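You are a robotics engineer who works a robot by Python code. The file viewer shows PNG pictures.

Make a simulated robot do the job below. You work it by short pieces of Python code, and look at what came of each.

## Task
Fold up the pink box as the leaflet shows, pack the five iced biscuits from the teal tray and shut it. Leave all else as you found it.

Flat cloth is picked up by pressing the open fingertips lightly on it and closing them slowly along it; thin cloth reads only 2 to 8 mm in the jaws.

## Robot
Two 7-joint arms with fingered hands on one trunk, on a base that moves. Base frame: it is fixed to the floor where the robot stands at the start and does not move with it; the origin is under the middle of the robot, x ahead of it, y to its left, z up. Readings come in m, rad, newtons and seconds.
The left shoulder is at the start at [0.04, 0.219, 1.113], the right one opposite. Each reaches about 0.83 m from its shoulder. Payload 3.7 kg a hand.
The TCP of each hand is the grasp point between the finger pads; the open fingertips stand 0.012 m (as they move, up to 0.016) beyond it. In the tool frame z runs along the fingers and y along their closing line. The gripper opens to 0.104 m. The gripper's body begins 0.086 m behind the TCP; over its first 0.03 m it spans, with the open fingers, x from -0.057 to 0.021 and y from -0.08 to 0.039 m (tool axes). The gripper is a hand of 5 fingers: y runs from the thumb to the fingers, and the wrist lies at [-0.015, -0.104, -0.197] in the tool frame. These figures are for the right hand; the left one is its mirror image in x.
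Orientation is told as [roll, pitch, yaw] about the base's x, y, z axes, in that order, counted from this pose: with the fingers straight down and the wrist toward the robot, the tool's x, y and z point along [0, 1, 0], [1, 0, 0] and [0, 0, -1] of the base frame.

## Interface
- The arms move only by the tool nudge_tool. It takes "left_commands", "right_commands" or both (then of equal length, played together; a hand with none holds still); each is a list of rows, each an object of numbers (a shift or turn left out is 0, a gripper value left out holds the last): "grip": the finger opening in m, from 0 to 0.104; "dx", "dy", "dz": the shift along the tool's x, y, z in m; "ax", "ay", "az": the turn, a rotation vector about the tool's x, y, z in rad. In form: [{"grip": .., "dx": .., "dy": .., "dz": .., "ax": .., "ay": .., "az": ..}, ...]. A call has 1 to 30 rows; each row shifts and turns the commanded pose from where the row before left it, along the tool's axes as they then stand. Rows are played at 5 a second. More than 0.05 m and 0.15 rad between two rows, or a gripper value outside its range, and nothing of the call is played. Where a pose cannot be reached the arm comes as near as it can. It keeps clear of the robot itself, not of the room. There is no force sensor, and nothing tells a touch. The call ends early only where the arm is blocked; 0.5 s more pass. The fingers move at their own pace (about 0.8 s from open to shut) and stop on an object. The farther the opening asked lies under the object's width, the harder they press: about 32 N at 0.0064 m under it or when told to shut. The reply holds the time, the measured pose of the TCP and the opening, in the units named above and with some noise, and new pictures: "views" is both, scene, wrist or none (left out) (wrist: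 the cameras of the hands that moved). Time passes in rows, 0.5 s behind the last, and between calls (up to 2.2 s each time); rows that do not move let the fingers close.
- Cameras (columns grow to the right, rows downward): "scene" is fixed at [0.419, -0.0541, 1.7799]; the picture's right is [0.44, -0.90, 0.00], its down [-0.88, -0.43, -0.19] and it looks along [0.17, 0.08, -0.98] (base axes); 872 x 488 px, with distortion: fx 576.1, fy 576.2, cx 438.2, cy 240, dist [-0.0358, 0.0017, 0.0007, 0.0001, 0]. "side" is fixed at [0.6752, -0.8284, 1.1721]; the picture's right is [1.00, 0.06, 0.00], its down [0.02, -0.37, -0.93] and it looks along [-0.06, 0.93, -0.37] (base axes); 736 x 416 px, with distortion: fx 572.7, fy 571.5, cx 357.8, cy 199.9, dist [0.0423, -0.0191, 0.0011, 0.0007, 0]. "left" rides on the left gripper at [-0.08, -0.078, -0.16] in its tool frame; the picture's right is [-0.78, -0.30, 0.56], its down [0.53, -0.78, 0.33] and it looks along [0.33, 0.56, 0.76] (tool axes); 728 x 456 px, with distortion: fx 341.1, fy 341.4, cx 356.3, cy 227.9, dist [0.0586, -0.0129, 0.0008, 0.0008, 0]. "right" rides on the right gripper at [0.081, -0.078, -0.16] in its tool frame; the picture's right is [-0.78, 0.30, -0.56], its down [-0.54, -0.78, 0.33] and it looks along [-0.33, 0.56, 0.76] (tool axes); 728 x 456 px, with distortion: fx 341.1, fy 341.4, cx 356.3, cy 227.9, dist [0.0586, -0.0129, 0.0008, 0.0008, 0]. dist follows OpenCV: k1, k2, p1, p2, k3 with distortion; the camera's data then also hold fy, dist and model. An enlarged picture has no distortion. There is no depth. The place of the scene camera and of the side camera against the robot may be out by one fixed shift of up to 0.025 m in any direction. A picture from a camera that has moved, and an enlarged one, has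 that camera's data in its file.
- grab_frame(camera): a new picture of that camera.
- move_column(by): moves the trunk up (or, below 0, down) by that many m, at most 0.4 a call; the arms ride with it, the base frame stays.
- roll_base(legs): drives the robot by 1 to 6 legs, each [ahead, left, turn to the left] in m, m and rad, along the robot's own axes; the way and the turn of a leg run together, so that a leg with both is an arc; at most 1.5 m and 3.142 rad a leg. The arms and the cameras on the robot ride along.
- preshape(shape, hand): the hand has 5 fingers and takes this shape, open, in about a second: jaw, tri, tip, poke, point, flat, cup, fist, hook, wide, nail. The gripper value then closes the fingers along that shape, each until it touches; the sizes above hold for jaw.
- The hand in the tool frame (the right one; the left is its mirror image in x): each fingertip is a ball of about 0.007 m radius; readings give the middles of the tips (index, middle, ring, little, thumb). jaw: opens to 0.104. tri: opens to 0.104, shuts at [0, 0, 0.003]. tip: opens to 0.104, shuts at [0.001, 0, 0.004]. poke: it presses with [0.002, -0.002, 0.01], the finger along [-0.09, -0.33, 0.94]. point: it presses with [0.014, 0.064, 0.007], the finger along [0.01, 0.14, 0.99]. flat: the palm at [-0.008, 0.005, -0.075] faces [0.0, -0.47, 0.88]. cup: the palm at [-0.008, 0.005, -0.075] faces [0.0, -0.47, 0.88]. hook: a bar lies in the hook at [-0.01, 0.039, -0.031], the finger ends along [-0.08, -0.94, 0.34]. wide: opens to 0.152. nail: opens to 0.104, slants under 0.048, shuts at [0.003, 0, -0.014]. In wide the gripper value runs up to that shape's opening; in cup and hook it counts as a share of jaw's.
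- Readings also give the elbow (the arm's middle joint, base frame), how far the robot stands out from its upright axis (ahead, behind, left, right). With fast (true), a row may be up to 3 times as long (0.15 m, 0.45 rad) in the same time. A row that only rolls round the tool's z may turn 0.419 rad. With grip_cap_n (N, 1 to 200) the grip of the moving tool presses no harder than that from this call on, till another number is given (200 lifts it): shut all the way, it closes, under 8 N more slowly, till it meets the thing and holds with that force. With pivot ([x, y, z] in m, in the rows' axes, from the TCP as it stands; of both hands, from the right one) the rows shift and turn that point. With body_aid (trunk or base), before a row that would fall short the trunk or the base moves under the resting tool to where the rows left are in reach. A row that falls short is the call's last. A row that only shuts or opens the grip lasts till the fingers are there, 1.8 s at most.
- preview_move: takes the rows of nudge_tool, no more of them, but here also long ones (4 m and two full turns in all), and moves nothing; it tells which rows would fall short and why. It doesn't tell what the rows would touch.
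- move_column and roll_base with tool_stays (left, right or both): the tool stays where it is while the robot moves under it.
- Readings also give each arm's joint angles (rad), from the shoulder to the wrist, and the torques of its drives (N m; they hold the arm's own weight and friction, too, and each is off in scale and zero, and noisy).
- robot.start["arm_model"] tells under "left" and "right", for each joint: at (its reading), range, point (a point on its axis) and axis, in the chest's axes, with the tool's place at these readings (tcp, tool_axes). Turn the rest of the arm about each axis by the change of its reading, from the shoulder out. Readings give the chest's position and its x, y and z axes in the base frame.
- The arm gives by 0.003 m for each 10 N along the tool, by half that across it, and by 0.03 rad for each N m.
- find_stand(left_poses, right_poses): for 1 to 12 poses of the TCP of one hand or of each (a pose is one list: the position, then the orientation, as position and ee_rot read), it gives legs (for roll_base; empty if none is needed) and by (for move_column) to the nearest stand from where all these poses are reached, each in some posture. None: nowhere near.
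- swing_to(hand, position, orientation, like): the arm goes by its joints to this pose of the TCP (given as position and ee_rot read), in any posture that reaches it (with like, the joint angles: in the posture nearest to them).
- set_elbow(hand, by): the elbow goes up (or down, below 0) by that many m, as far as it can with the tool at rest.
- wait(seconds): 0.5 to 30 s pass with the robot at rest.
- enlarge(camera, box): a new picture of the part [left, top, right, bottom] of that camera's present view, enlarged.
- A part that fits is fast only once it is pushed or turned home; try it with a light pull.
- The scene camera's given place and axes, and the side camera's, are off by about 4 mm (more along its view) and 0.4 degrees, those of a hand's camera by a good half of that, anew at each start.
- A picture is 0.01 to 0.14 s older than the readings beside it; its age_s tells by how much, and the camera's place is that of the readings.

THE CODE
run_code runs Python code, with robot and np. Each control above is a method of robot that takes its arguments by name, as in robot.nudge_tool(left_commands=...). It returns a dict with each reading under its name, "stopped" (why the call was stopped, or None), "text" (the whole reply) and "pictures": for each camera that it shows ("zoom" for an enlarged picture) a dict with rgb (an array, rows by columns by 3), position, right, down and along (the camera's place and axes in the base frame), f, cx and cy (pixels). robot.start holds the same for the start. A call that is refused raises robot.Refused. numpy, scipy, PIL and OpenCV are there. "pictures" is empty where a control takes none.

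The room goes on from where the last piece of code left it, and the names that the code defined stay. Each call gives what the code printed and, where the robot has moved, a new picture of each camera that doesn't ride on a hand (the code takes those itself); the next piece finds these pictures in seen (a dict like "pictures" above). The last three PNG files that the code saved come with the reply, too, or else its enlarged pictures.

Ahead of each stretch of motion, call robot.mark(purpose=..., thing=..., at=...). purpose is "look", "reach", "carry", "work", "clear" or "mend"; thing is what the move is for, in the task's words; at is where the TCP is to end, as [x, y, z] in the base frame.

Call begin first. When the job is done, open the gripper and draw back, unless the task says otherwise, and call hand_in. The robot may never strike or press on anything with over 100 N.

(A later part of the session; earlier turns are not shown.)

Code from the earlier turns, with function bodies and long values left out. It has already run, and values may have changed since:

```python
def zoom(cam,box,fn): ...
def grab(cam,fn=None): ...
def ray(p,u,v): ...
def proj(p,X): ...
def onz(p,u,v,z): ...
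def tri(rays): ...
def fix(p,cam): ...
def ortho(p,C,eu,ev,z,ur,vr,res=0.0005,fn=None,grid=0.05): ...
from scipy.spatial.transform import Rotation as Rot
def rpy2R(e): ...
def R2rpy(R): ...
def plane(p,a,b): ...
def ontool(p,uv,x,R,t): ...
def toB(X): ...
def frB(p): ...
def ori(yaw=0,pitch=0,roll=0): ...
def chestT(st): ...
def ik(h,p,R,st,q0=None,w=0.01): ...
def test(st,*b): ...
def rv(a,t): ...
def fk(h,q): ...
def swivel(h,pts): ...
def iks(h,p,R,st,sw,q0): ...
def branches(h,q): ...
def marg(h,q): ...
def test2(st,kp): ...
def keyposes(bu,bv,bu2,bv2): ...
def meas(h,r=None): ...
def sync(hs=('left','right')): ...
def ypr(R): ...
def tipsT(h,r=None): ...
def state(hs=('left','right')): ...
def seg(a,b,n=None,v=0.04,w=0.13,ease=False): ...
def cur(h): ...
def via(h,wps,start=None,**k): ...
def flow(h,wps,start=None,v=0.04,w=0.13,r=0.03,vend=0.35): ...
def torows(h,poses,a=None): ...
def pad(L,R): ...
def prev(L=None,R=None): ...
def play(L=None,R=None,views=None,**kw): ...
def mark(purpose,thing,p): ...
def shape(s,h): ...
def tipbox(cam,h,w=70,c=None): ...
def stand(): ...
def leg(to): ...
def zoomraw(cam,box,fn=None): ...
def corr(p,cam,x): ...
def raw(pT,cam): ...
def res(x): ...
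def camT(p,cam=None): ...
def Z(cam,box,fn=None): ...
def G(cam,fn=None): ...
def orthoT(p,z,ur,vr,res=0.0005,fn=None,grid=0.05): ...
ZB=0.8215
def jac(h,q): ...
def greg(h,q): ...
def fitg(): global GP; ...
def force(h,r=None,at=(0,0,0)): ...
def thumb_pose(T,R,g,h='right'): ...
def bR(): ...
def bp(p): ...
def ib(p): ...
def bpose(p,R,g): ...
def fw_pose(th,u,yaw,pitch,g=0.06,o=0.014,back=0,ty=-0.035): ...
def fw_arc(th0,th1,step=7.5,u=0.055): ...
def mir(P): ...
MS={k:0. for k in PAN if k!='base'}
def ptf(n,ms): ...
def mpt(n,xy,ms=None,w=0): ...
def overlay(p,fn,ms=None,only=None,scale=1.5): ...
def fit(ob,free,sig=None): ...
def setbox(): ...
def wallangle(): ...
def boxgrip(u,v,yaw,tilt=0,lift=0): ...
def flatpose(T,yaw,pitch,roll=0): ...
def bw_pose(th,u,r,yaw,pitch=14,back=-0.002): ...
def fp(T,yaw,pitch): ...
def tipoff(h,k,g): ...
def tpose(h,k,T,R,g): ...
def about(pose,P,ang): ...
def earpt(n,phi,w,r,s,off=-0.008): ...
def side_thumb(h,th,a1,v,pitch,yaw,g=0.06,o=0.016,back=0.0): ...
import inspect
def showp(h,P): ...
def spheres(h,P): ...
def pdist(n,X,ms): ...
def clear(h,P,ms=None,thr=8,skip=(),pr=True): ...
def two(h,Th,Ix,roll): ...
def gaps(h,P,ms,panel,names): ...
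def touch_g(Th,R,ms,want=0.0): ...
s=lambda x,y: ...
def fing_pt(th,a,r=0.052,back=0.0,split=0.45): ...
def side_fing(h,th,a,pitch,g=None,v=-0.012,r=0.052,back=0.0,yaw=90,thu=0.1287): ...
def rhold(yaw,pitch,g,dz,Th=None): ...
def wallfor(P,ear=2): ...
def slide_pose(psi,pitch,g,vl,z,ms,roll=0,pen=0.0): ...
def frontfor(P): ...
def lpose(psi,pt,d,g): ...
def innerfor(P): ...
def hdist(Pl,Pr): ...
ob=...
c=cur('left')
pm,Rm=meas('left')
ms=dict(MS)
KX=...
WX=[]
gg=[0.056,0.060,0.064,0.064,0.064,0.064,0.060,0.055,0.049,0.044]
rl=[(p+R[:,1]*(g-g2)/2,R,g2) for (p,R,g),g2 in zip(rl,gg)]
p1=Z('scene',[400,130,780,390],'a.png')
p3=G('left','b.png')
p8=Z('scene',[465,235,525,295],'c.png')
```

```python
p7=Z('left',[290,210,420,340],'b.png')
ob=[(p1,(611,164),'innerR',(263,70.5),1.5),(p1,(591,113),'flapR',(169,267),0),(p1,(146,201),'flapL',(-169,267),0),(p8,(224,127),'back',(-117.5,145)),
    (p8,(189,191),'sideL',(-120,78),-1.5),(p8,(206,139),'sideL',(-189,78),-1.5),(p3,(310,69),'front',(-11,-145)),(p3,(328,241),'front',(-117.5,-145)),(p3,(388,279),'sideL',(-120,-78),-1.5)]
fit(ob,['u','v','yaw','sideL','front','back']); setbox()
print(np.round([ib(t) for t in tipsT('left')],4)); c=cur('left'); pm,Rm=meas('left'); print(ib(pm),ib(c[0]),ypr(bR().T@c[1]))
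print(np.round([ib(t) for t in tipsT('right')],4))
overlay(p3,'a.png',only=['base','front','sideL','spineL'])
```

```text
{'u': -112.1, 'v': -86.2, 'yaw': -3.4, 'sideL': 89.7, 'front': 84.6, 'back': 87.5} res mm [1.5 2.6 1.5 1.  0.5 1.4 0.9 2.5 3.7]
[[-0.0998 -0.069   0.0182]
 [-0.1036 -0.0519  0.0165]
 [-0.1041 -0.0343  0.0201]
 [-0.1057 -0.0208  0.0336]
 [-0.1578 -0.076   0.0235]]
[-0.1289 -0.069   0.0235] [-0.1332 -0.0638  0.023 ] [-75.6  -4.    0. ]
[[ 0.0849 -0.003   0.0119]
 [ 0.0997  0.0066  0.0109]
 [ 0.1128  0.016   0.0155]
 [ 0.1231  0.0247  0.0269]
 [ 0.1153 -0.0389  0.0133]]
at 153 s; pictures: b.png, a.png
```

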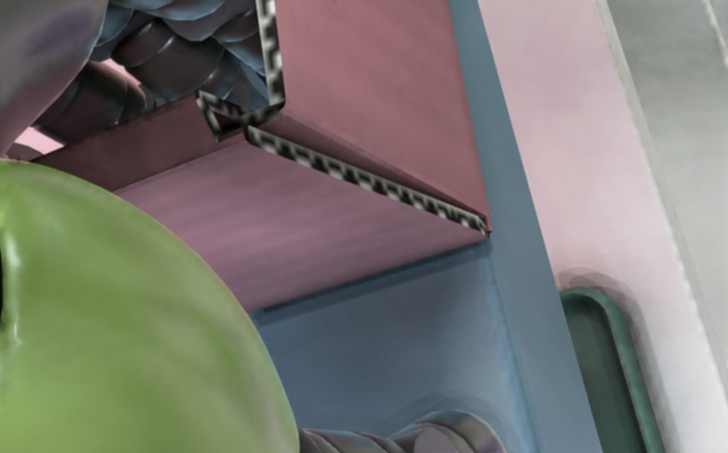

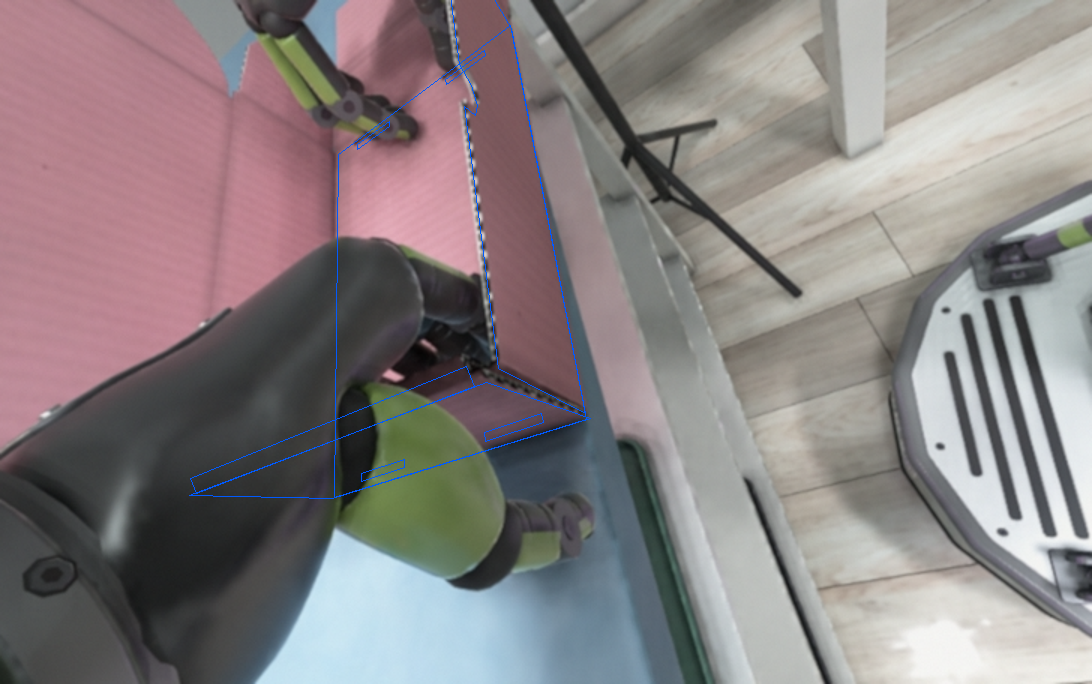

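```python
c=cur('left'); E=bpose([-0.1170,-0.0615,0.0215],ori(-85,-2),0.010)
rl=seg(c,E,n=5); gg=[0.034,0.026,0.018,0.010,0.0]
rl=[(p,R,g) for (p,R,_),g in zip(rl,gg)]+[(E[0],E[1],0.0)]*2
mark('work','pink box: left tabs into their slots',E[0])
r=play(L=rl); state(); print(force('right'),force('left'))
p1=Z('scene',[400,130,780,390],'a.png')
p7=Z('left',[270,190,420,340],'b.png'); p8=Z('scene',[465,235,525,295],'c.png')
print(np.round([ib(t) for t in tipsT('left')],4))
```

```text
t 155.1 stopped None base [-0.2505 -0.5479] hd -15.6 chest z 1.2115
left p [-0.232  -0.1431  0.8449] ypr [-88.2  -1.7   0.3] dev mm [ 0.5 -2.5  1.9] deg 0.52 grip 0.0163 jaw
   q [1.56, 0.731, -2.142, 1.932, 1.328, -0.424, 0.003] tq [12.8, -0.7, 4.9, 1.52, 0.17, 1.23, 0.09] elb [-0.5751 -0.1601  1.1973]
   tips [[-6.9, 14.1, 2.8], [11.6, 17.1, 4.7], [26.7, 18.9, -1.8], [42.7, 20.4, -12.3], [-2.5, -2.6, -2.7]]
right p [-0.0084 -0.1116  0.8362] ypr [29.8  2.2 -0.1] dev mm [-3.7  3.8 19.4] deg 0.35 grip 0.0387 jaw
   q [0.463, 0.52, -0.597, 1.751, 0.812, -1.154, -0.176] tq [-5.05, 9.09, -3.32, -7.68, -1.88, -3.28, -0.74] elb [ 0.1517 -0.4764  0.9683]
   tips [[5.6, 23.9, 3.3], [-12.1, 23.8, 4.2], [-28.2, 24.6, -0.5], [-41.5, 26.7, -11.9], [-1.4, -26.0, 2.8]]
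[-5.2 -1.6 37.5] [-3.4  0.8  2.5]
[[-0.1017 -0.0696  0.0202]
 [-0.1005 -0.0509  0.0183]
 [-0.0999 -0.0357  0.0248]
 [-0.0995 -0.0197  0.0354]
 [-0.1186 -0.0667  0.0262]]
at 155 s; pictures: scene, side, a.png, b.png, c.png
```

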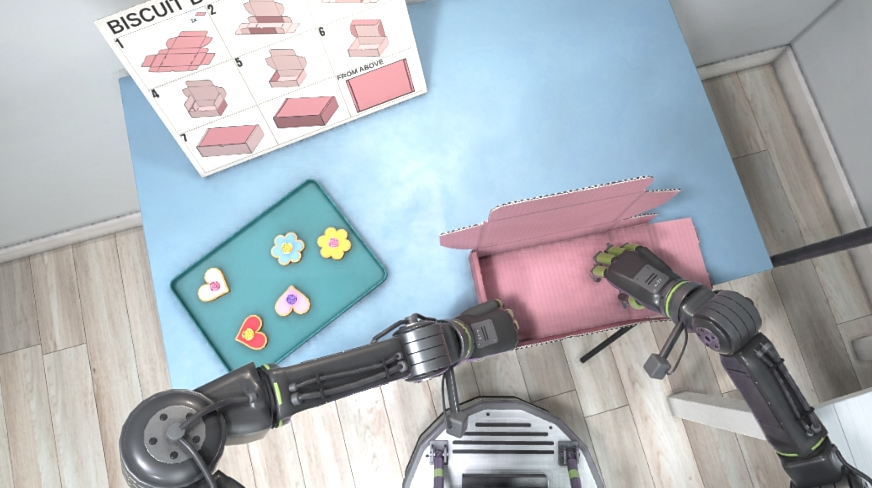

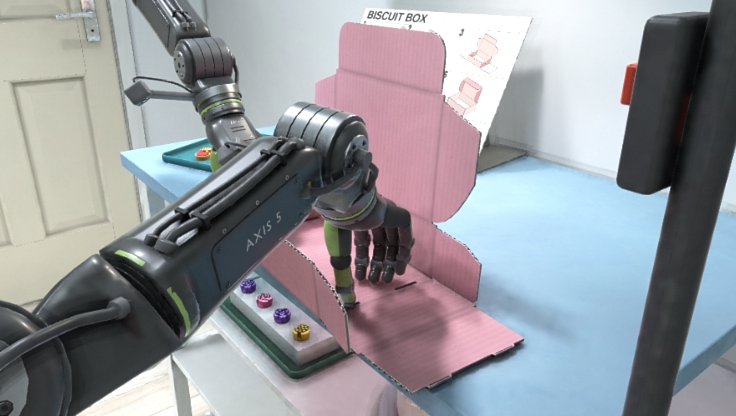

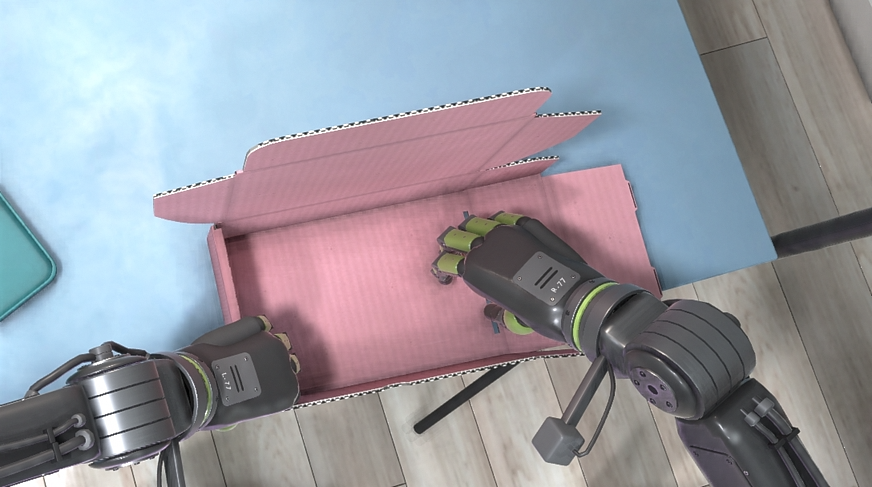

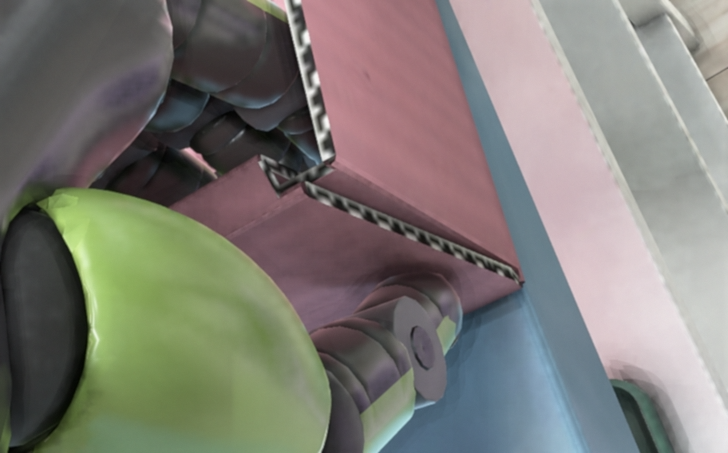

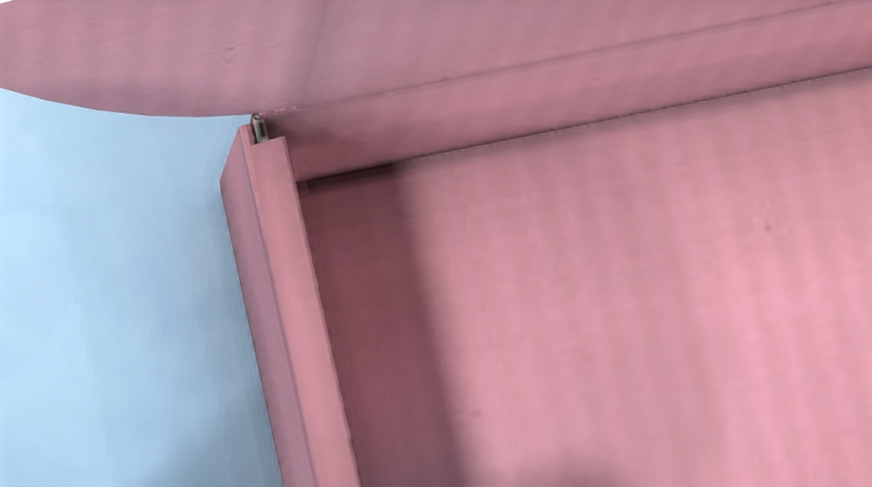

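```python
ob=[(p1,(620,165),'innerR',(263,70.5),1.5),(p1,(601,113),'flapR',(169,267),0),(p1,(154,198),'flapL',(-169,267),0),(p8,(257,115),'back',(-117.5,145)),
    (p8,(220,179),'sideL',(-120,78),-1.5),(p8,(238,127),'sideL',(-189,78),-1.5),(p7,(332,160),'front',(-117.5,-145)),(p7,(521,286),'sideL',(-120,-78),-1.5),(p7,(303,190),'sideL',(-189,-78),-1.5)]
MS.update(spineL=62,innerL=118)
fit(ob,['u','v','yaw','sideL','front','back']); setbox()
print(np.round([ib(t) for t in tipsT('left')],4))
print('ridge corners',ib(onz(p8,(285,138),ZB+0.076)),ib(onz(p8,(254,145),ZB+0.073)))
Pl=(meas('left')[0],meas('left')[1],0.01)
def ridge(psi,pt,ro,v,z,g=0.02,u=-0.1155,h='right'):
    R=ori(psi,pt,ro); m=(tipoff(h,'index',g)+tipoff(h,'middle',g))/2
    return bpose(np.array([u,v,z])-R@m,R,g)
for psi,pt,ro,v in ((45,20,0,0.035),(45,30,0,0.035),(50,30,0,0.04),(45,30,10,0.04),(40,25,10,0.042)):
    P=ridge(psi,pt,ro,v,0.080); print(psi,pt,ro,hdist(Pl,P),np.round(ib(P[0]+P[1]@tipoff('right','middle',0.02))*1e3),end=' '); showp('right',P); clear('right',P,MS,thr=10,skip=('sideL','earBL'))
```

```text
{'u': -106.2, 'v': -86.6, 'yaw': -3.9, 'sideL': 90.9, 'front': 84.6, 'back': 87.5} res mm [0.7 2.  1.4 0.8 0.2 2.  1.3 2.7 2.1]
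[[-0.1071 -0.0704  0.0202]
 [-0.106  -0.0517  0.0183]
 [-0.1055 -0.0365  0.0248]
 [-0.1052 -0.0205  0.0354]
 [-0.1239 -0.0677  0.0262]]
Traceback (most recent call last):
  File "code129", line 6, in <module>
    print('ridge corners',ib(onz(p8,(285,138),ZB+0.076)),ib(onz(p8,(254,145),ZB+0.073)))
                             ~~~^^^^^^^^^^^^^^^^^^^^^^^
TypeError: onz() missing 1 required positional argument: 'z'
at 155 s; pictures: none, as the robot has not moved
```

```python
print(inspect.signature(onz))
print('ridge corners',ib(onz(p8,285,138,ZB+0.076)),ib(onz(p8,254,145,ZB+0.073)))
Pl=(meas('left')[0],meas('left')[1],0.01)
def ridge(psi,pt,ro,v,z,g=0.02,u=-0.1155,h='right'):
    R=ori(psi,pt,ro); m=(tipoff(h,'index',g)+tipoff(h,'middle',g))/2
    return bpose(np.array([u,v,z])-R@m,R,g)
for psi,pt,ro,v in ((45,20,0,0.035),(45,30,0,0.035),(50,30,0,0.04),(45,15,0,0.035),(50,15,0,0.03),(55,20,0,0.028)):
    P=ridge(psi,pt,ro,v,0.080); print(psi,pt,ro,hdist(Pl,P),np.round(ib(P[0]+P[1]@tipoff('right','middle',0.02))*1e3),end=' '); showp('right',P); clear('right',P,MS,thr=10,skip=('sideL','earBL'))
```

```text
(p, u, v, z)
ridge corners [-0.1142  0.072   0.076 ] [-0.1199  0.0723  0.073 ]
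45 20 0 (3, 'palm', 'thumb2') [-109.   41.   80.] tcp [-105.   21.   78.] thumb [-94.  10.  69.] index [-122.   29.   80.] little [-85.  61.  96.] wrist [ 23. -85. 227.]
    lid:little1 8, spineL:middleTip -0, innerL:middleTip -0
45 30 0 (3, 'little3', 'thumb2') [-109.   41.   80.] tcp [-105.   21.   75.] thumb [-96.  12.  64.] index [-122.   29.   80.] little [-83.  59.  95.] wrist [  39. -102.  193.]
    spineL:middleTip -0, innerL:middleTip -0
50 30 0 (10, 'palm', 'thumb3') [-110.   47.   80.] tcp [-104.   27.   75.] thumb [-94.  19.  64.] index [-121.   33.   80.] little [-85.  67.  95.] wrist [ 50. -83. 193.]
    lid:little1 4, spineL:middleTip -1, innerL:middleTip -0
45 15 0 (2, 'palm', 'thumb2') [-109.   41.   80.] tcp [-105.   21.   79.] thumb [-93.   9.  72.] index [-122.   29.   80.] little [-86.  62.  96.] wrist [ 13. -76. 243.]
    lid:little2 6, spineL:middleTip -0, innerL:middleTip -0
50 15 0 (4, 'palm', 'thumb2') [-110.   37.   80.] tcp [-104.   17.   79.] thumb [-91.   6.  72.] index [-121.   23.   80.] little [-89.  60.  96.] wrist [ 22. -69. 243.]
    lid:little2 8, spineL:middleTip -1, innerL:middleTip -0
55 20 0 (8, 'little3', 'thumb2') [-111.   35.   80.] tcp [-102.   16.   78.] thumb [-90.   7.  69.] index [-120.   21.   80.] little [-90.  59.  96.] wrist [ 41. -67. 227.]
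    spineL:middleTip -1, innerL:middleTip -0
at 155 s; pictures: none, as the robot has not moved
```

```python
res=[]
for psi in (0,15,30,45,60,75):
  for pt in (0,15,30,45):
    for ro in (0,15,30,45):
      for v in (0.02,0.03,0.04,0.05):
        P=ridge(psi,pt,ro,v,0.080,g=0.012); nm,X,rr_=spheres('right',P)
        dl=min((pdist(n,X,MS)-rr_*1e3).min() for n in ('lid','flapL','back','front')); dh=hdist(Pl,P)[0]
        d=ib(P[0]+P[1]@tipoff('right','middle',0.012))-ib(P[0]+P[1]@tipoff('right','index',0.012))
        res.append((min(dl,dh*0.6),psi,pt,ro,v,round(dl),dh,np.round(d*1e3)))
res.sort(key=lambda x:-x[0])
for x in res[:14]: print(x)
```

```text
(8.4, 75, 15, 0, 0.02, 11, 14, array([ 4., 16.,  0.]))
(8.4, 75, 30, 0, 0.02, 14, 14, array([ 4., 16.,  0.]))
(7.8, 60, 30, 0, 0.03, 9, 13, array([ 9., 15.,  0.]))
(7.199999999999999, 60, 45, 0, 0.03, 12, 12, array([ 9., 15.,  0.]))
(np.float64(7.111612129834221), 75, 0, 0, 0.02, 7, 12, array([ 4., 16.,  0.]))
(6.6, 60, 45, 15, 0.03, 7, 11, array([ 8., 14., -4.]))
(6.6, 75, 45, 0, 0.02, 15, 11, array([ 4., 16.,  0.]))
(6.0, 75, 45, 15, 0.02, 7, 10, array([ 4., 16., -4.]))
(np.float64(5.354439882399134), 75, 45, 0, 0.03, 5, 21, array([ 4., 16.,  0.]))
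(np.float64(3.9950501760401416), 60, 15, 0, 0.03, 4, 11, array([ 9., 15.,  0.]))
(np.float64(3.7214393636514256), 75, 30, 0, 0.03, 4, 24, array([ 4., 16.,  0.]))
(3.5999999999999996, 45, 45, 15, 0.04, 7, 6, array([12., 12., -4.]))
(np.float64(3.5099351209272065), 45, 45, 30, 0.04, 4, 6, array([10., 10., -9.]))
(3.0, 60, 30, 0, 0.02, 19, 5, array([ 9., 15.,  0.]))
at 155 s; pictures: none, as the robot has not moved
```

```python
cl=cur('left'); pv=cl[0]+cl[1]@np.array([0,0.005,0.002])
for dp in (0,12,20):
    y,pt,ro=ypr(cl[1]); R2=ori(y,pt+dp,ro); L2=(pv-R2@np.array([0,0.005,0.002]),R2,0.0)
    print(dp,[hdist((L2[0],L2[1],0.01),ridge(psi,30,0,v,0.08,g=0.012)) for psi,v in ((62,0.028),(68,0.025))]); clear('left',(L2[0],L2[1],0.01),MS,thr=5)
R2=ori(y,pt+12,ro); L2=(pv-R2@np.array([0,0.005,0.002]),R2,0.0)
H=ridge(64,30,0,0.028,0.094,g=0.012); T0=ridge(64,30,0,0.028,0.07,g=0.012)
c=cur('right'); U=(c[0]+[0,0,0.045]+bR()@np.array([-0.004,0,0]),c[1],c[2])
M=bpose([-0.02,0.008,0.098],ori(55,22,0),0.018)
rr=flow('right',[U,M,H],v=0.04,r=0.02)
for P in rr: print(hdist((L2[0],L2[1],0.01),P),end=''); clear('right',P,MS,thr=10)
prev(L=[cl]*3+seg(cl,L2,n=3),R=rr+seg(H,T0,n=2))
```

```text
0 [(10, 'little3', 'thumb2'), (12, 'little3', 'thumb1')]
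    front:indexTip 2, earFL:littleTip -3, sideL:littleTip -1, innerL:littleTip -7
12 [(17, 'little2', 'thumb1'), (16, 'palm', 'index2')]
    front:indexTip 2, earFL:littleTip -6, sideL:littleTip -4, spineL:little3 -2, innerL:littleTip -7
20 [(20, 'little2', 'thumb1'), (18, 'palm', 'index2')]
    front:indexTip 2, earFL:littleTip -7, sideL:littleTip -6, spineL:little3 -8, innerL:little1 -8
(159, 'ring2', 'index2')    base:thumb1 4, sideR:thumb1 5, table:thumb1 7
(145, 'ring2', 'index2')    
(122, 'ring2', 'index1')    
(100, 'ring2', 'index1')    
(79, 'little2', 'indexTip')    
(55, 'little3', 'indexTip')    
(30, 'little3', 'indexTip')    
(20, 'palm', 'index1')    
(19, 'palm', 'index1')    lid:little1 10
every row is in reach
left fingertips at the last pose, as now bent (base frame): [[0.46, -0.133, 0.842], [0.475, -0.122, 0.841], [0.487, -0.112, 0.847], [0.498, -0.101, 0.858], [0.451, -0.116, 0.844]]
right fingertips at the last pose, as now bent (base frame): [[0.521, -0.059, 0.894], [0.538, -0.056, 0.894], [0.555, -0.054, 0.898], [0.57, -0.055, 0.909], [0.537, -0.101, 0.87]]
at 155 s; pictures: scene, side
```

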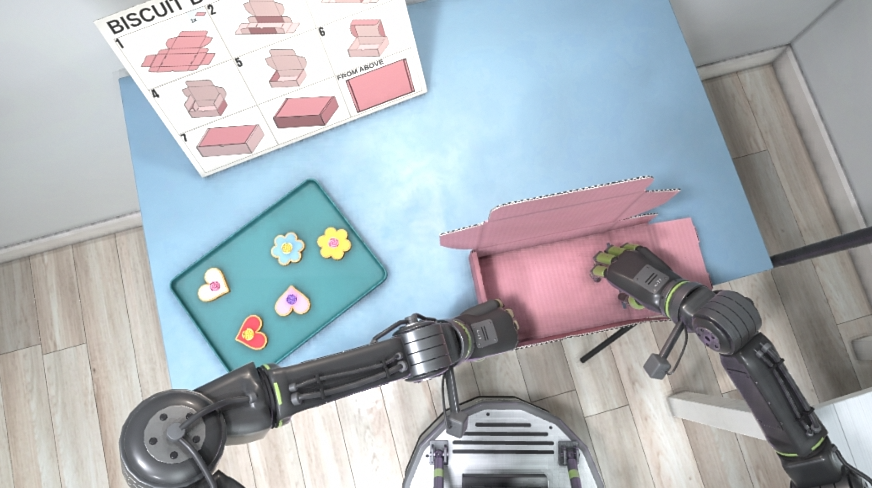

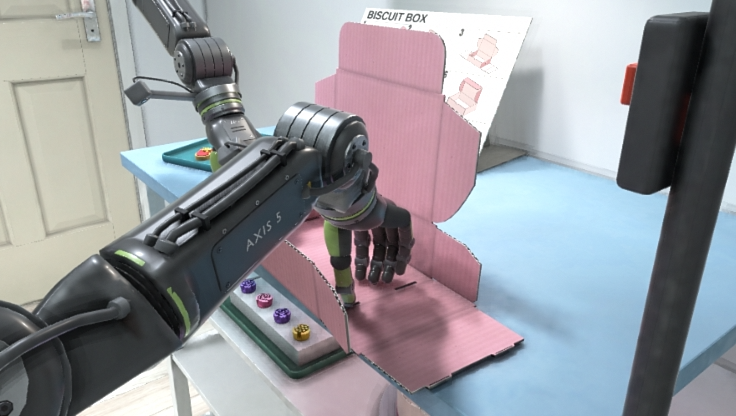

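```python
H=ridge(67,30,0,0.027,0.095,g=0.008)
rr=flow('right',[U,M,H],v=0.04,r=0.02)
print([hdist(Pl,P) for P in rr[-3:]]); clear('right',H,MS,thr=12)
mark('reach','pink box: top of the left wall',H[0])
r=play(R=rr); state(); print(force('right'),force('left'))
p1=Z('scene',[400,130,780,390],'a.png')
p4=G('right','b.png'); p2=Z('side',[200,100,420,320],'c.png')
```

```text
[(21, 'palm', 'index1'), (18, 'palm', 'index1'), (14, 'palm', 'thumb2')]
    lid:little1 10, spineL:thumb1 11, innerL:thumb1 10
t 157.3 stopped None base [-0.2505 -0.5479] hd -15.6 chest z 1.2119
left p [-0.2298 -0.1418  0.8459] ypr [-88.2  -1.7   0.1] dev mm [ 2.8 -1.2  2.9] deg 0.36 grip 0.0143 jaw
   q [1.56, 0.737, -2.142, 1.937, 1.319, -0.422, 0.009] tq [11.94, 1.1, 3.18, 1.06, -0.11, 0.28, 0.01] elb [-0.5776 -0.1605  1.1982]
   tips [[-7.2, 15.2, 4.3], [9.9, 16.8, 3.6], [27.0, 18.0, -0.3], [42.2, 19.0, -11.9], [-3.0, -2.7, -1.5]]
right p [-0.2092 -0.0611  0.913 ] ypr [63.  29.6  0.2] dev mm [ 1.1 -1.7 -1.3] deg 0.43 grip 0.0098 jaw
   q [0.614, 0.216, -0.702, 1.517, 1.335, -0.956, -0.822] tq [12.79, -1.3, 3.8, 6.13, 0.66, 0.78, 0.08] elb [ 0.0728 -0.4002  0.9656]
   tips [[5.8, 8.7, 2.7], [-11.0, 9.8, 2.9], [-27.2, 12.0, -0.1], [-42.1, 13.0, -11.2], [0.1, -2.3, -0.1]]
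[-0.1  0.1 -0.4] [ 0.7 -0.   3.9]
at 157 s; pictures: scene, side, a.png, b.png, c.png
```

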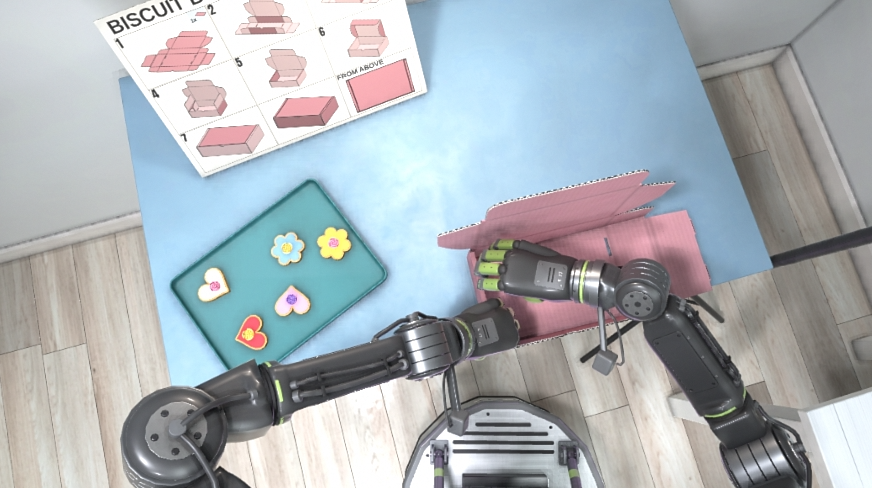

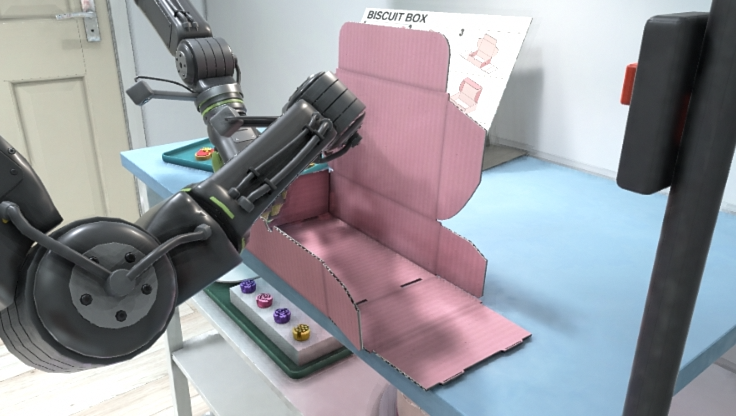

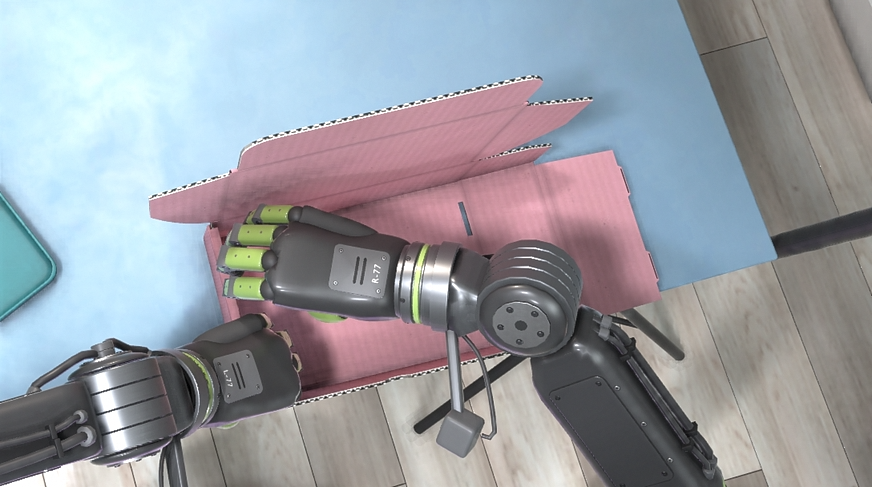

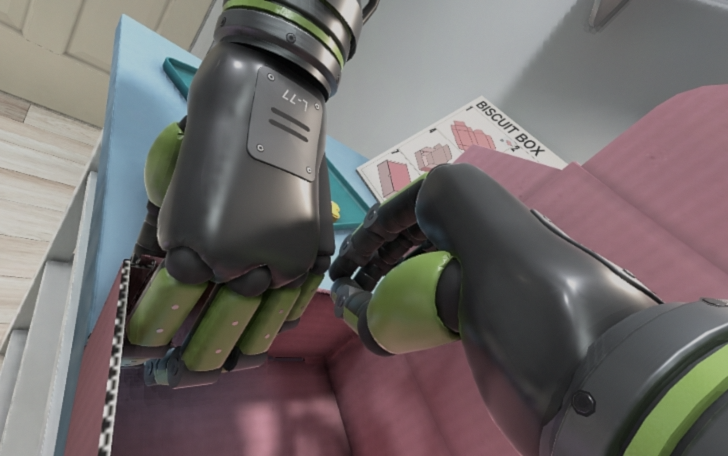

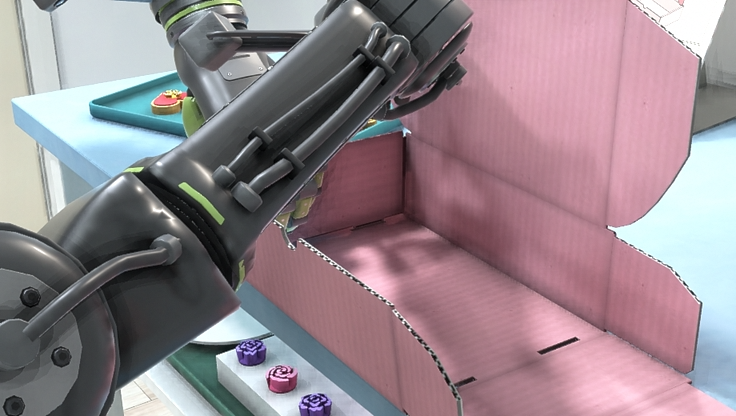

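```python
p9=Z('side',[285,195,345,235],'a.png'); p10=Z('right',[150,320,340,400],'b.png'); p8=Z('scene',[460,230,520,290],'c.png')
```

```text
at 157 s; pictures: a.png, b.png, c.png
```

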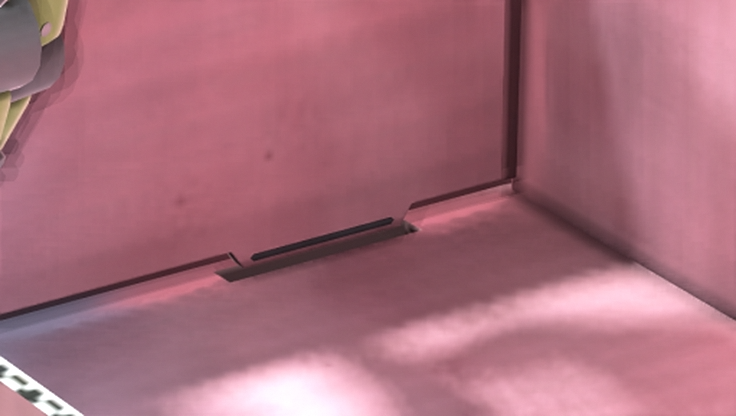

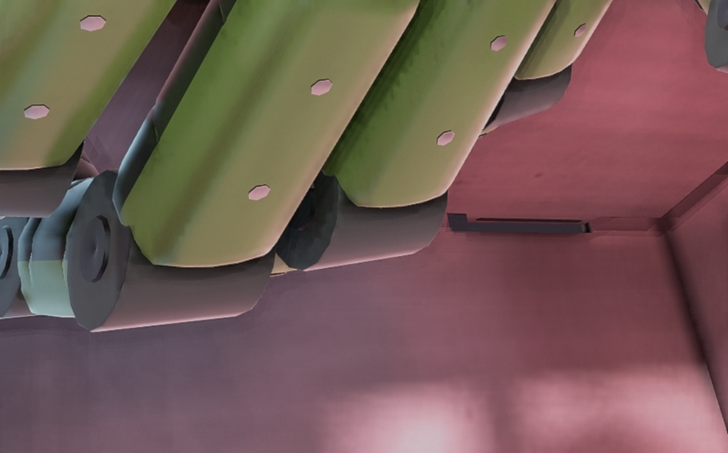

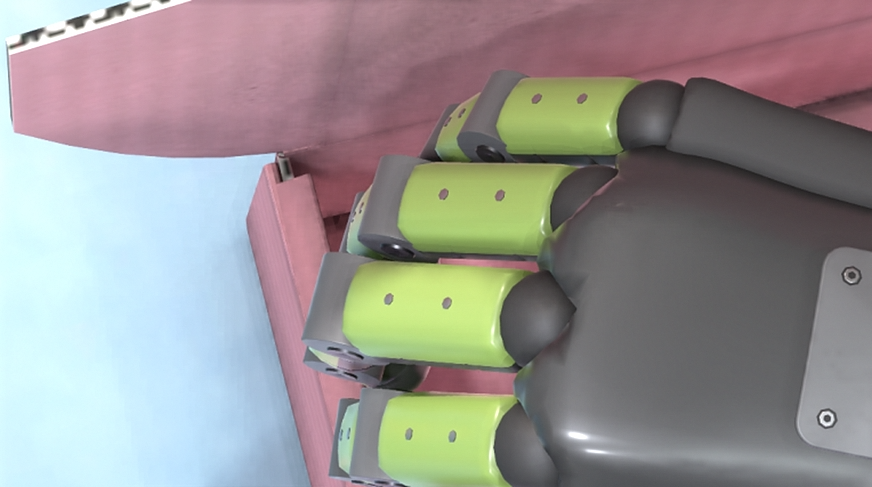

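```python
ob=[(p1,(612,151),'innerR',(263,70.5),1.5),(p1,(592,100),'flapR',(169,267),0),(p1,(150,200),'flapL',(-169,267),0),(p8,(283,154),'back',(-117.5,145)),(p1,(466,219),'base',(114,40),1.5),
    (p8,(247,219),'sideL',(-120,78),-1.5),(p8,(265,166),'sideL',(-189,78),-1.5),(p2,(558,346),'base',(114,40),1.5),(p4,(127,262),'front',(-117.5,-145))]
fit(ob,['u','v','yaw','ry','sideL','front','back']); print(MS['ry']); MS['ry']=0; setbox()
print('ridge corners',ib(onz(p8,311,175,ZB+0.077)),ib(onz(p8,280,183,ZB+0.074)))
print(np.round([ib(t) for t in tipsT('right')],4)); print(np.round([ib(t) for t in tipsT('left')],4))
```

```text
{'u': -106.8, 'v': -82.2, 'yaw': -2.0, 'ry': -0.0, 'sideL': 90.3, 'front': 83.8, 'back': 87.3} res mm [0.6 1.8 1.1 0.5 0.6 0.6 0.7 0.3 0.7]
-0.033911542569199045
ridge corners [-0.1137  0.0726  0.077 ] [-0.1195  0.0729  0.074 ]
[[-0.1135  0.016   0.0935]
 [-0.1074  0.0317  0.0938]
 [-0.1009  0.0466  0.0974]
 [-0.0904  0.0582  0.1075]
 [-0.1012  0.0166  0.0905]]
[[-0.1053 -0.07    0.0196]
 [-0.1048 -0.0528  0.0203]
 [-0.1046 -0.0356  0.0242]
 [-0.1043 -0.0204  0.0358]
 [-0.1233 -0.0669  0.026 ]]
at 157 s; pictures: none, as the robot has not moved
```

```python
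c=cur('right'); A=(c[0]-[0,0,0.010],c[1],0.017); B=(c[0]-[0,0,0.029],c[1],0.017)
rr=seg(c,A,n=2); rr=[(p,R,0.017) for p,R,g in rr]+seg(A,B,n=4)
cl=cur('left'); rl=[cl]*3+seg(cl,(cl[0]-[0,0,0.004],cl[1],0.0),n=3)
mark('work','pink box: press the left wall top down, tabs into slots',B[0])
r=play(L=rl,R=rr); state(); print(force('right'),force('left'))
p9=Z('side',[285,195,345,235],'a.png'); p4=G('right','b.png'); p7=Z('left',[270,190,420,340],'c.png')
print(np.round([ib(t) for t in tipsT('right')],4))
```

```text
t 159.1 stopped None base [-0.2505 -0.5479] hd -15.6 chest z 1.2128
left p [-0.2308 -0.1439  0.8441] ypr [-88.5  -1.7   0.2] dev mm [ 1.8 -3.4  5.1] deg 0.38 grip 0.015 jaw
   q [1.559, 0.728, -2.145, 1.922, 1.354, -0.419, -0.024] tq [9.7, -0.04, 1.57, 1.19, 0.02, -0.06, 0.04] elb [-0.5765 -0.1579  1.2004]
   tips [[-5.0, 14.6, 3.8], [10.8, 15.6, 4.2], [27.2, 18.5, 0.8], [41.3, 18.3, -11.8], [-1.8, -2.8, -2.5]]
right p [-0.2101 -0.0616  0.8965] ypr [63.1 31.5 -0.7] dev mm [ 0.1 -2.2 11.2] deg 1.66 grip 0.0171 jaw
   q [0.583, 0.204, -0.691, 1.466, 1.377, -0.92, -0.927] tq [4.04, 2.92, -1.18, -1.59, -1.87, -1.06, -0.11] elb [ 0.0701 -0.4075  0.9606]
   tips [[6.1, 15.2, 4.3], [-10.7, 16.9, 3.0], [-27.3, 16.6, -0.6], [-42.6, 17.6, -12.8], [0.0, -16.3, 3.2]]
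[ 1.6 -2.1 19.5] [-0.7  1.4  9.7]
[[-0.1203  0.0178  0.0792]
 [-0.114   0.0334  0.0814]
 [-0.1051  0.0475  0.0845]
 [-0.0937  0.0589  0.0956]
 [-0.0928  0.012   0.0638]]
at 159 s; pictures: scene, side, a.png, b.png, c.png
```

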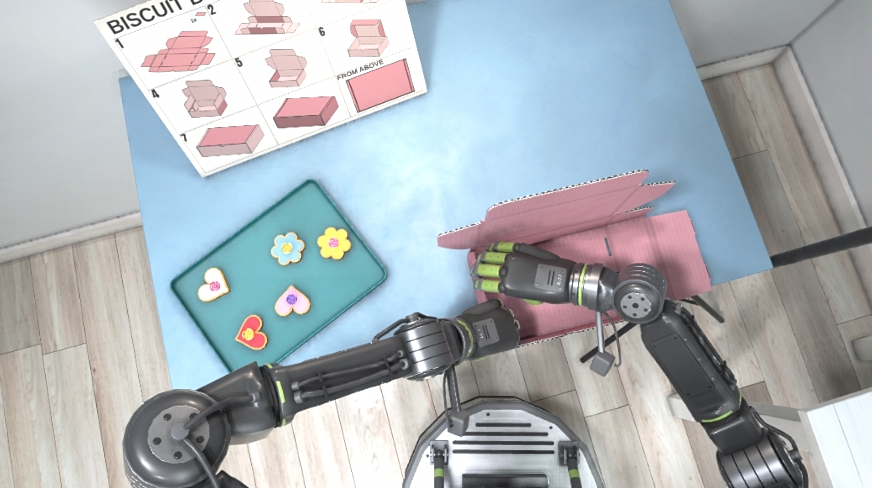

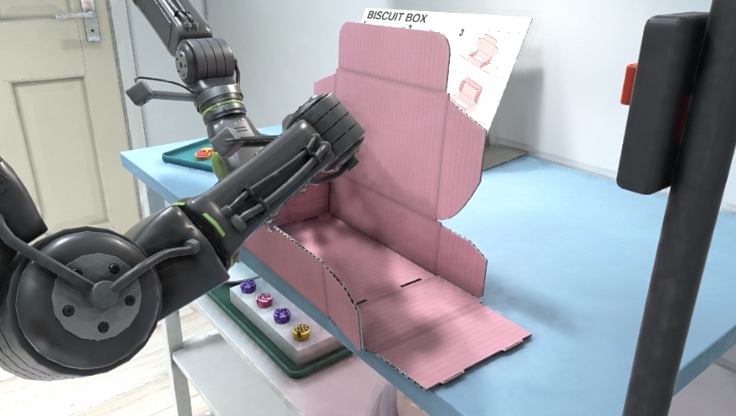

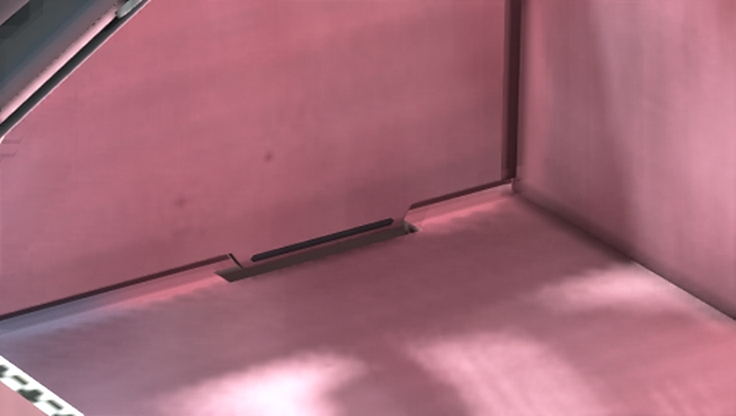

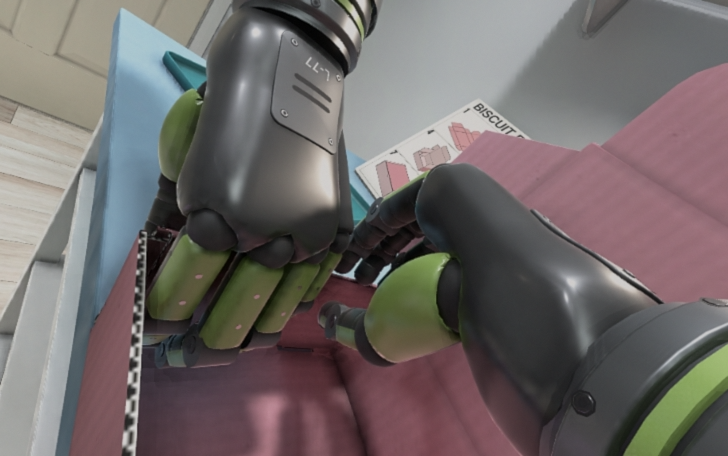

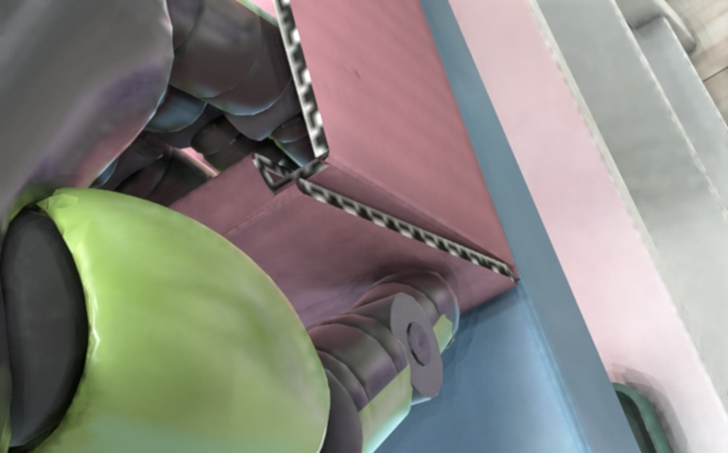

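```python
cl=cur('left'); r=play(L=[(cl[0]-[0,0,0.001],cl[1],0.0)],grip_cap_n=16)
c=cur('right'); mp=c[0]+c[1]@tipoff('right','middle',0.017); y,pt,ro=ypr(c[1])
Rn=Rot.from_rotvec(c[1][:,1]*np.radians(4)).as_matrix()@c[1]
B=(mp-Rn@tipoff('right','middle',0.017)+[0.001,0,-0.014],Rn,0.017)
print(np.round(ib(B[0]+B[1]@tipoff('right','index',0.017))*1e3),np.round(ib(B[0]+B[1]@tipoff('right','middle',0.017))*1e3))
r=play(R=seg(c,B,n=4)); state(); print(force('right'),force('left'))
p9=Z('side',[285,195,345,235],'a.png'); p4=G('right','b.png'); p7=Z('left',[270,190,420,340],'c.png')
print(np.round([ib(t) for t in tipsT('right')],4))
```

```text
[-119.   20.   55.] [-113.   36.   54.]
t 161.1 stopped None base [-0.2505 -0.5479] hd -15.6 chest z 1.2127
left p [-0.2296 -0.1432  0.8431] ypr [-88.3  -1.9   0.3] dev mm [ 3.  -2.7  5.1] deg 0.32 grip 0.0173 jaw
   q [1.557, 0.728, -2.145, 1.918, 1.347, -0.419, -0.019] tq [9.53, -0.26, 1.99, 2.62, 0.3, 0.0, 0.13] elb [-0.5781 -0.1595  1.2007]
   tips [[-6.3, 15.5, 4.2], [10.2, 17.0, 3.4], [27.2, 18.5, 0.8], [42.7, 18.2, -11.7], [-0.8, -3.7, -1.7]]
right p [-0.2073 -0.0605  0.8937] ypr [65.2 32.9  2.2] dev mm [ 1.5 -1.2 21.7] deg 3.13 grip 0.0171 jaw
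   q [0.599, 0.187, -0.672, 1.391, 1.47, -0.967, -0.997] tq [-1.4, 5.89, -4.18, -7.97, -4.47, -1.74, -0.25] elb [ 0.068  -0.4003  0.9629]
   tips [[6.1, 15.2, 4.3], [-11.0, 16.8, 3.1], [-27.3, 16.6, -0.6], [-42.6, 17.6, -12.8], [0.0, -16.3, 3.2]]
[ 1.9 -4.  34.3] [0.3 3.8 6.8]
[[-0.1174  0.0186  0.0771]
 [-0.1114  0.0347  0.0783]
 [-0.103   0.049   0.0807]
 [-0.0916  0.0612  0.0909]
 [-0.0903  0.0132  0.0607]]
at 161 s; pictures: scene, side, a.png, b.png, c.png
```

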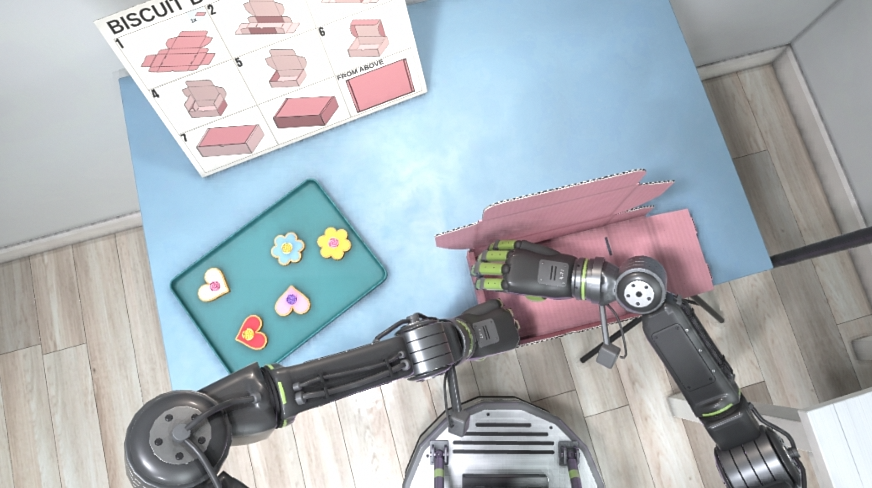

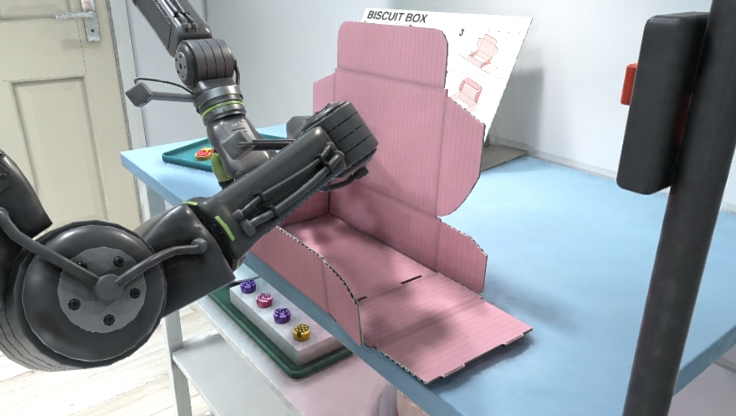

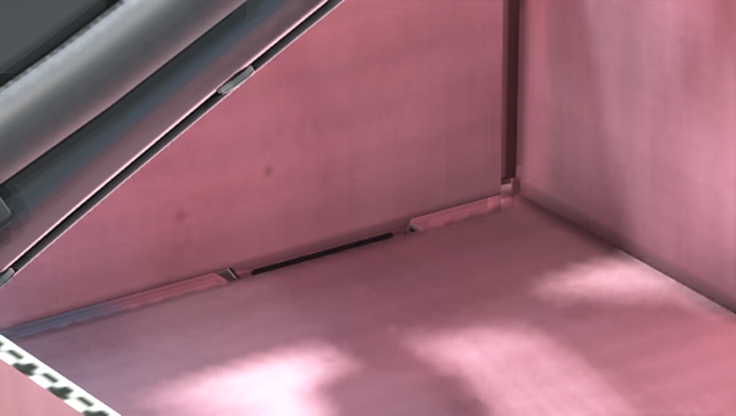

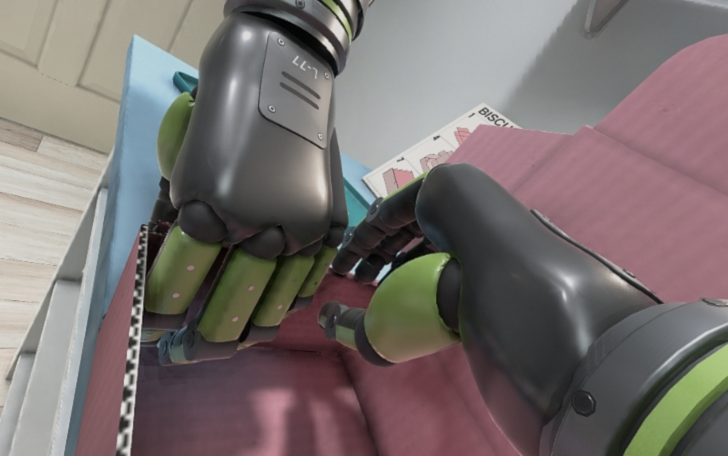

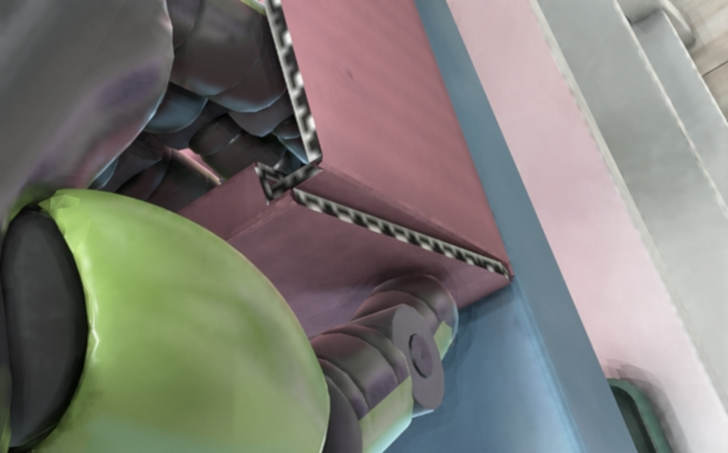

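```python
c=cur('right'); B=(c[0]-[0,0,0.006],c[1],c[2]); U=(c[0]+[0.002,0,0.042],c[1],c[2])
r=play(R=seg(c,B,n=1)+[B]); print(force('right'))
pa=Z('side',[295,205,335,230],'a.png')
mark('clear','pink box: left wall top',U[0])
r=play(R=seg(B,U,n=3)); state(); print(force('right'),force('left'))
pb=Z('side',[295,205,335,230],'b.png'); p7=Z('left',[270,190,420,340],'c.png')
```

```text
[ 2.  -5.1 40.9]
t 163.3 stopped None base [-0.2506 -0.5478] hd -15.6 chest z 1.2109
left p [-0.2295 -0.1415  0.8411] ypr [-88.6  -2.2   0.1] dev mm [ 3.1 -0.9  3.1] deg 0.28 grip 0.0172 jaw
   q [1.557, 0.728, -2.145, 1.925, 1.342, -0.422, -0.012] tq [10.81, 1.67, 2.51, 0.75, -0.27, -0.03, 0.06] elb [-0.5781 -0.1595  1.2007]
   tips [[-5.8, 16.5, 4.4], [10.2, 17.0, 3.4], [27.2, 18.5, 0.8], [43.3, 17.2, -11.9], [-2.5, -3.8, -1.5]]
right p [-0.2063 -0.0609  0.9113] ypr [65.1 29.9  3.5] dev mm [ 0.5 -1.6 -2.7] deg 0.16 grip 0.015 jaw
   q [0.641, 0.201, -0.688, 1.445, 1.415, -1.009, -0.86] tq [13.53, -2.07, 3.64, 5.62, 0.68, 0.68, 0.09] elb [ 0.0695 -0.3921  0.9691]
   tips [[6.0, 16.1, 3.7], [-10.7, 14.0, 4.2], [-27.3, 16.6, -0.6], [-42.6, 17.6, -12.8], [0.0, -16.3, 3.2]]
[ 0.7 -0.4  0.4] [ 1.2 -0.1  5.8]
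at 163 s; pictures: scene, side, a.png, b.png, c.png
```

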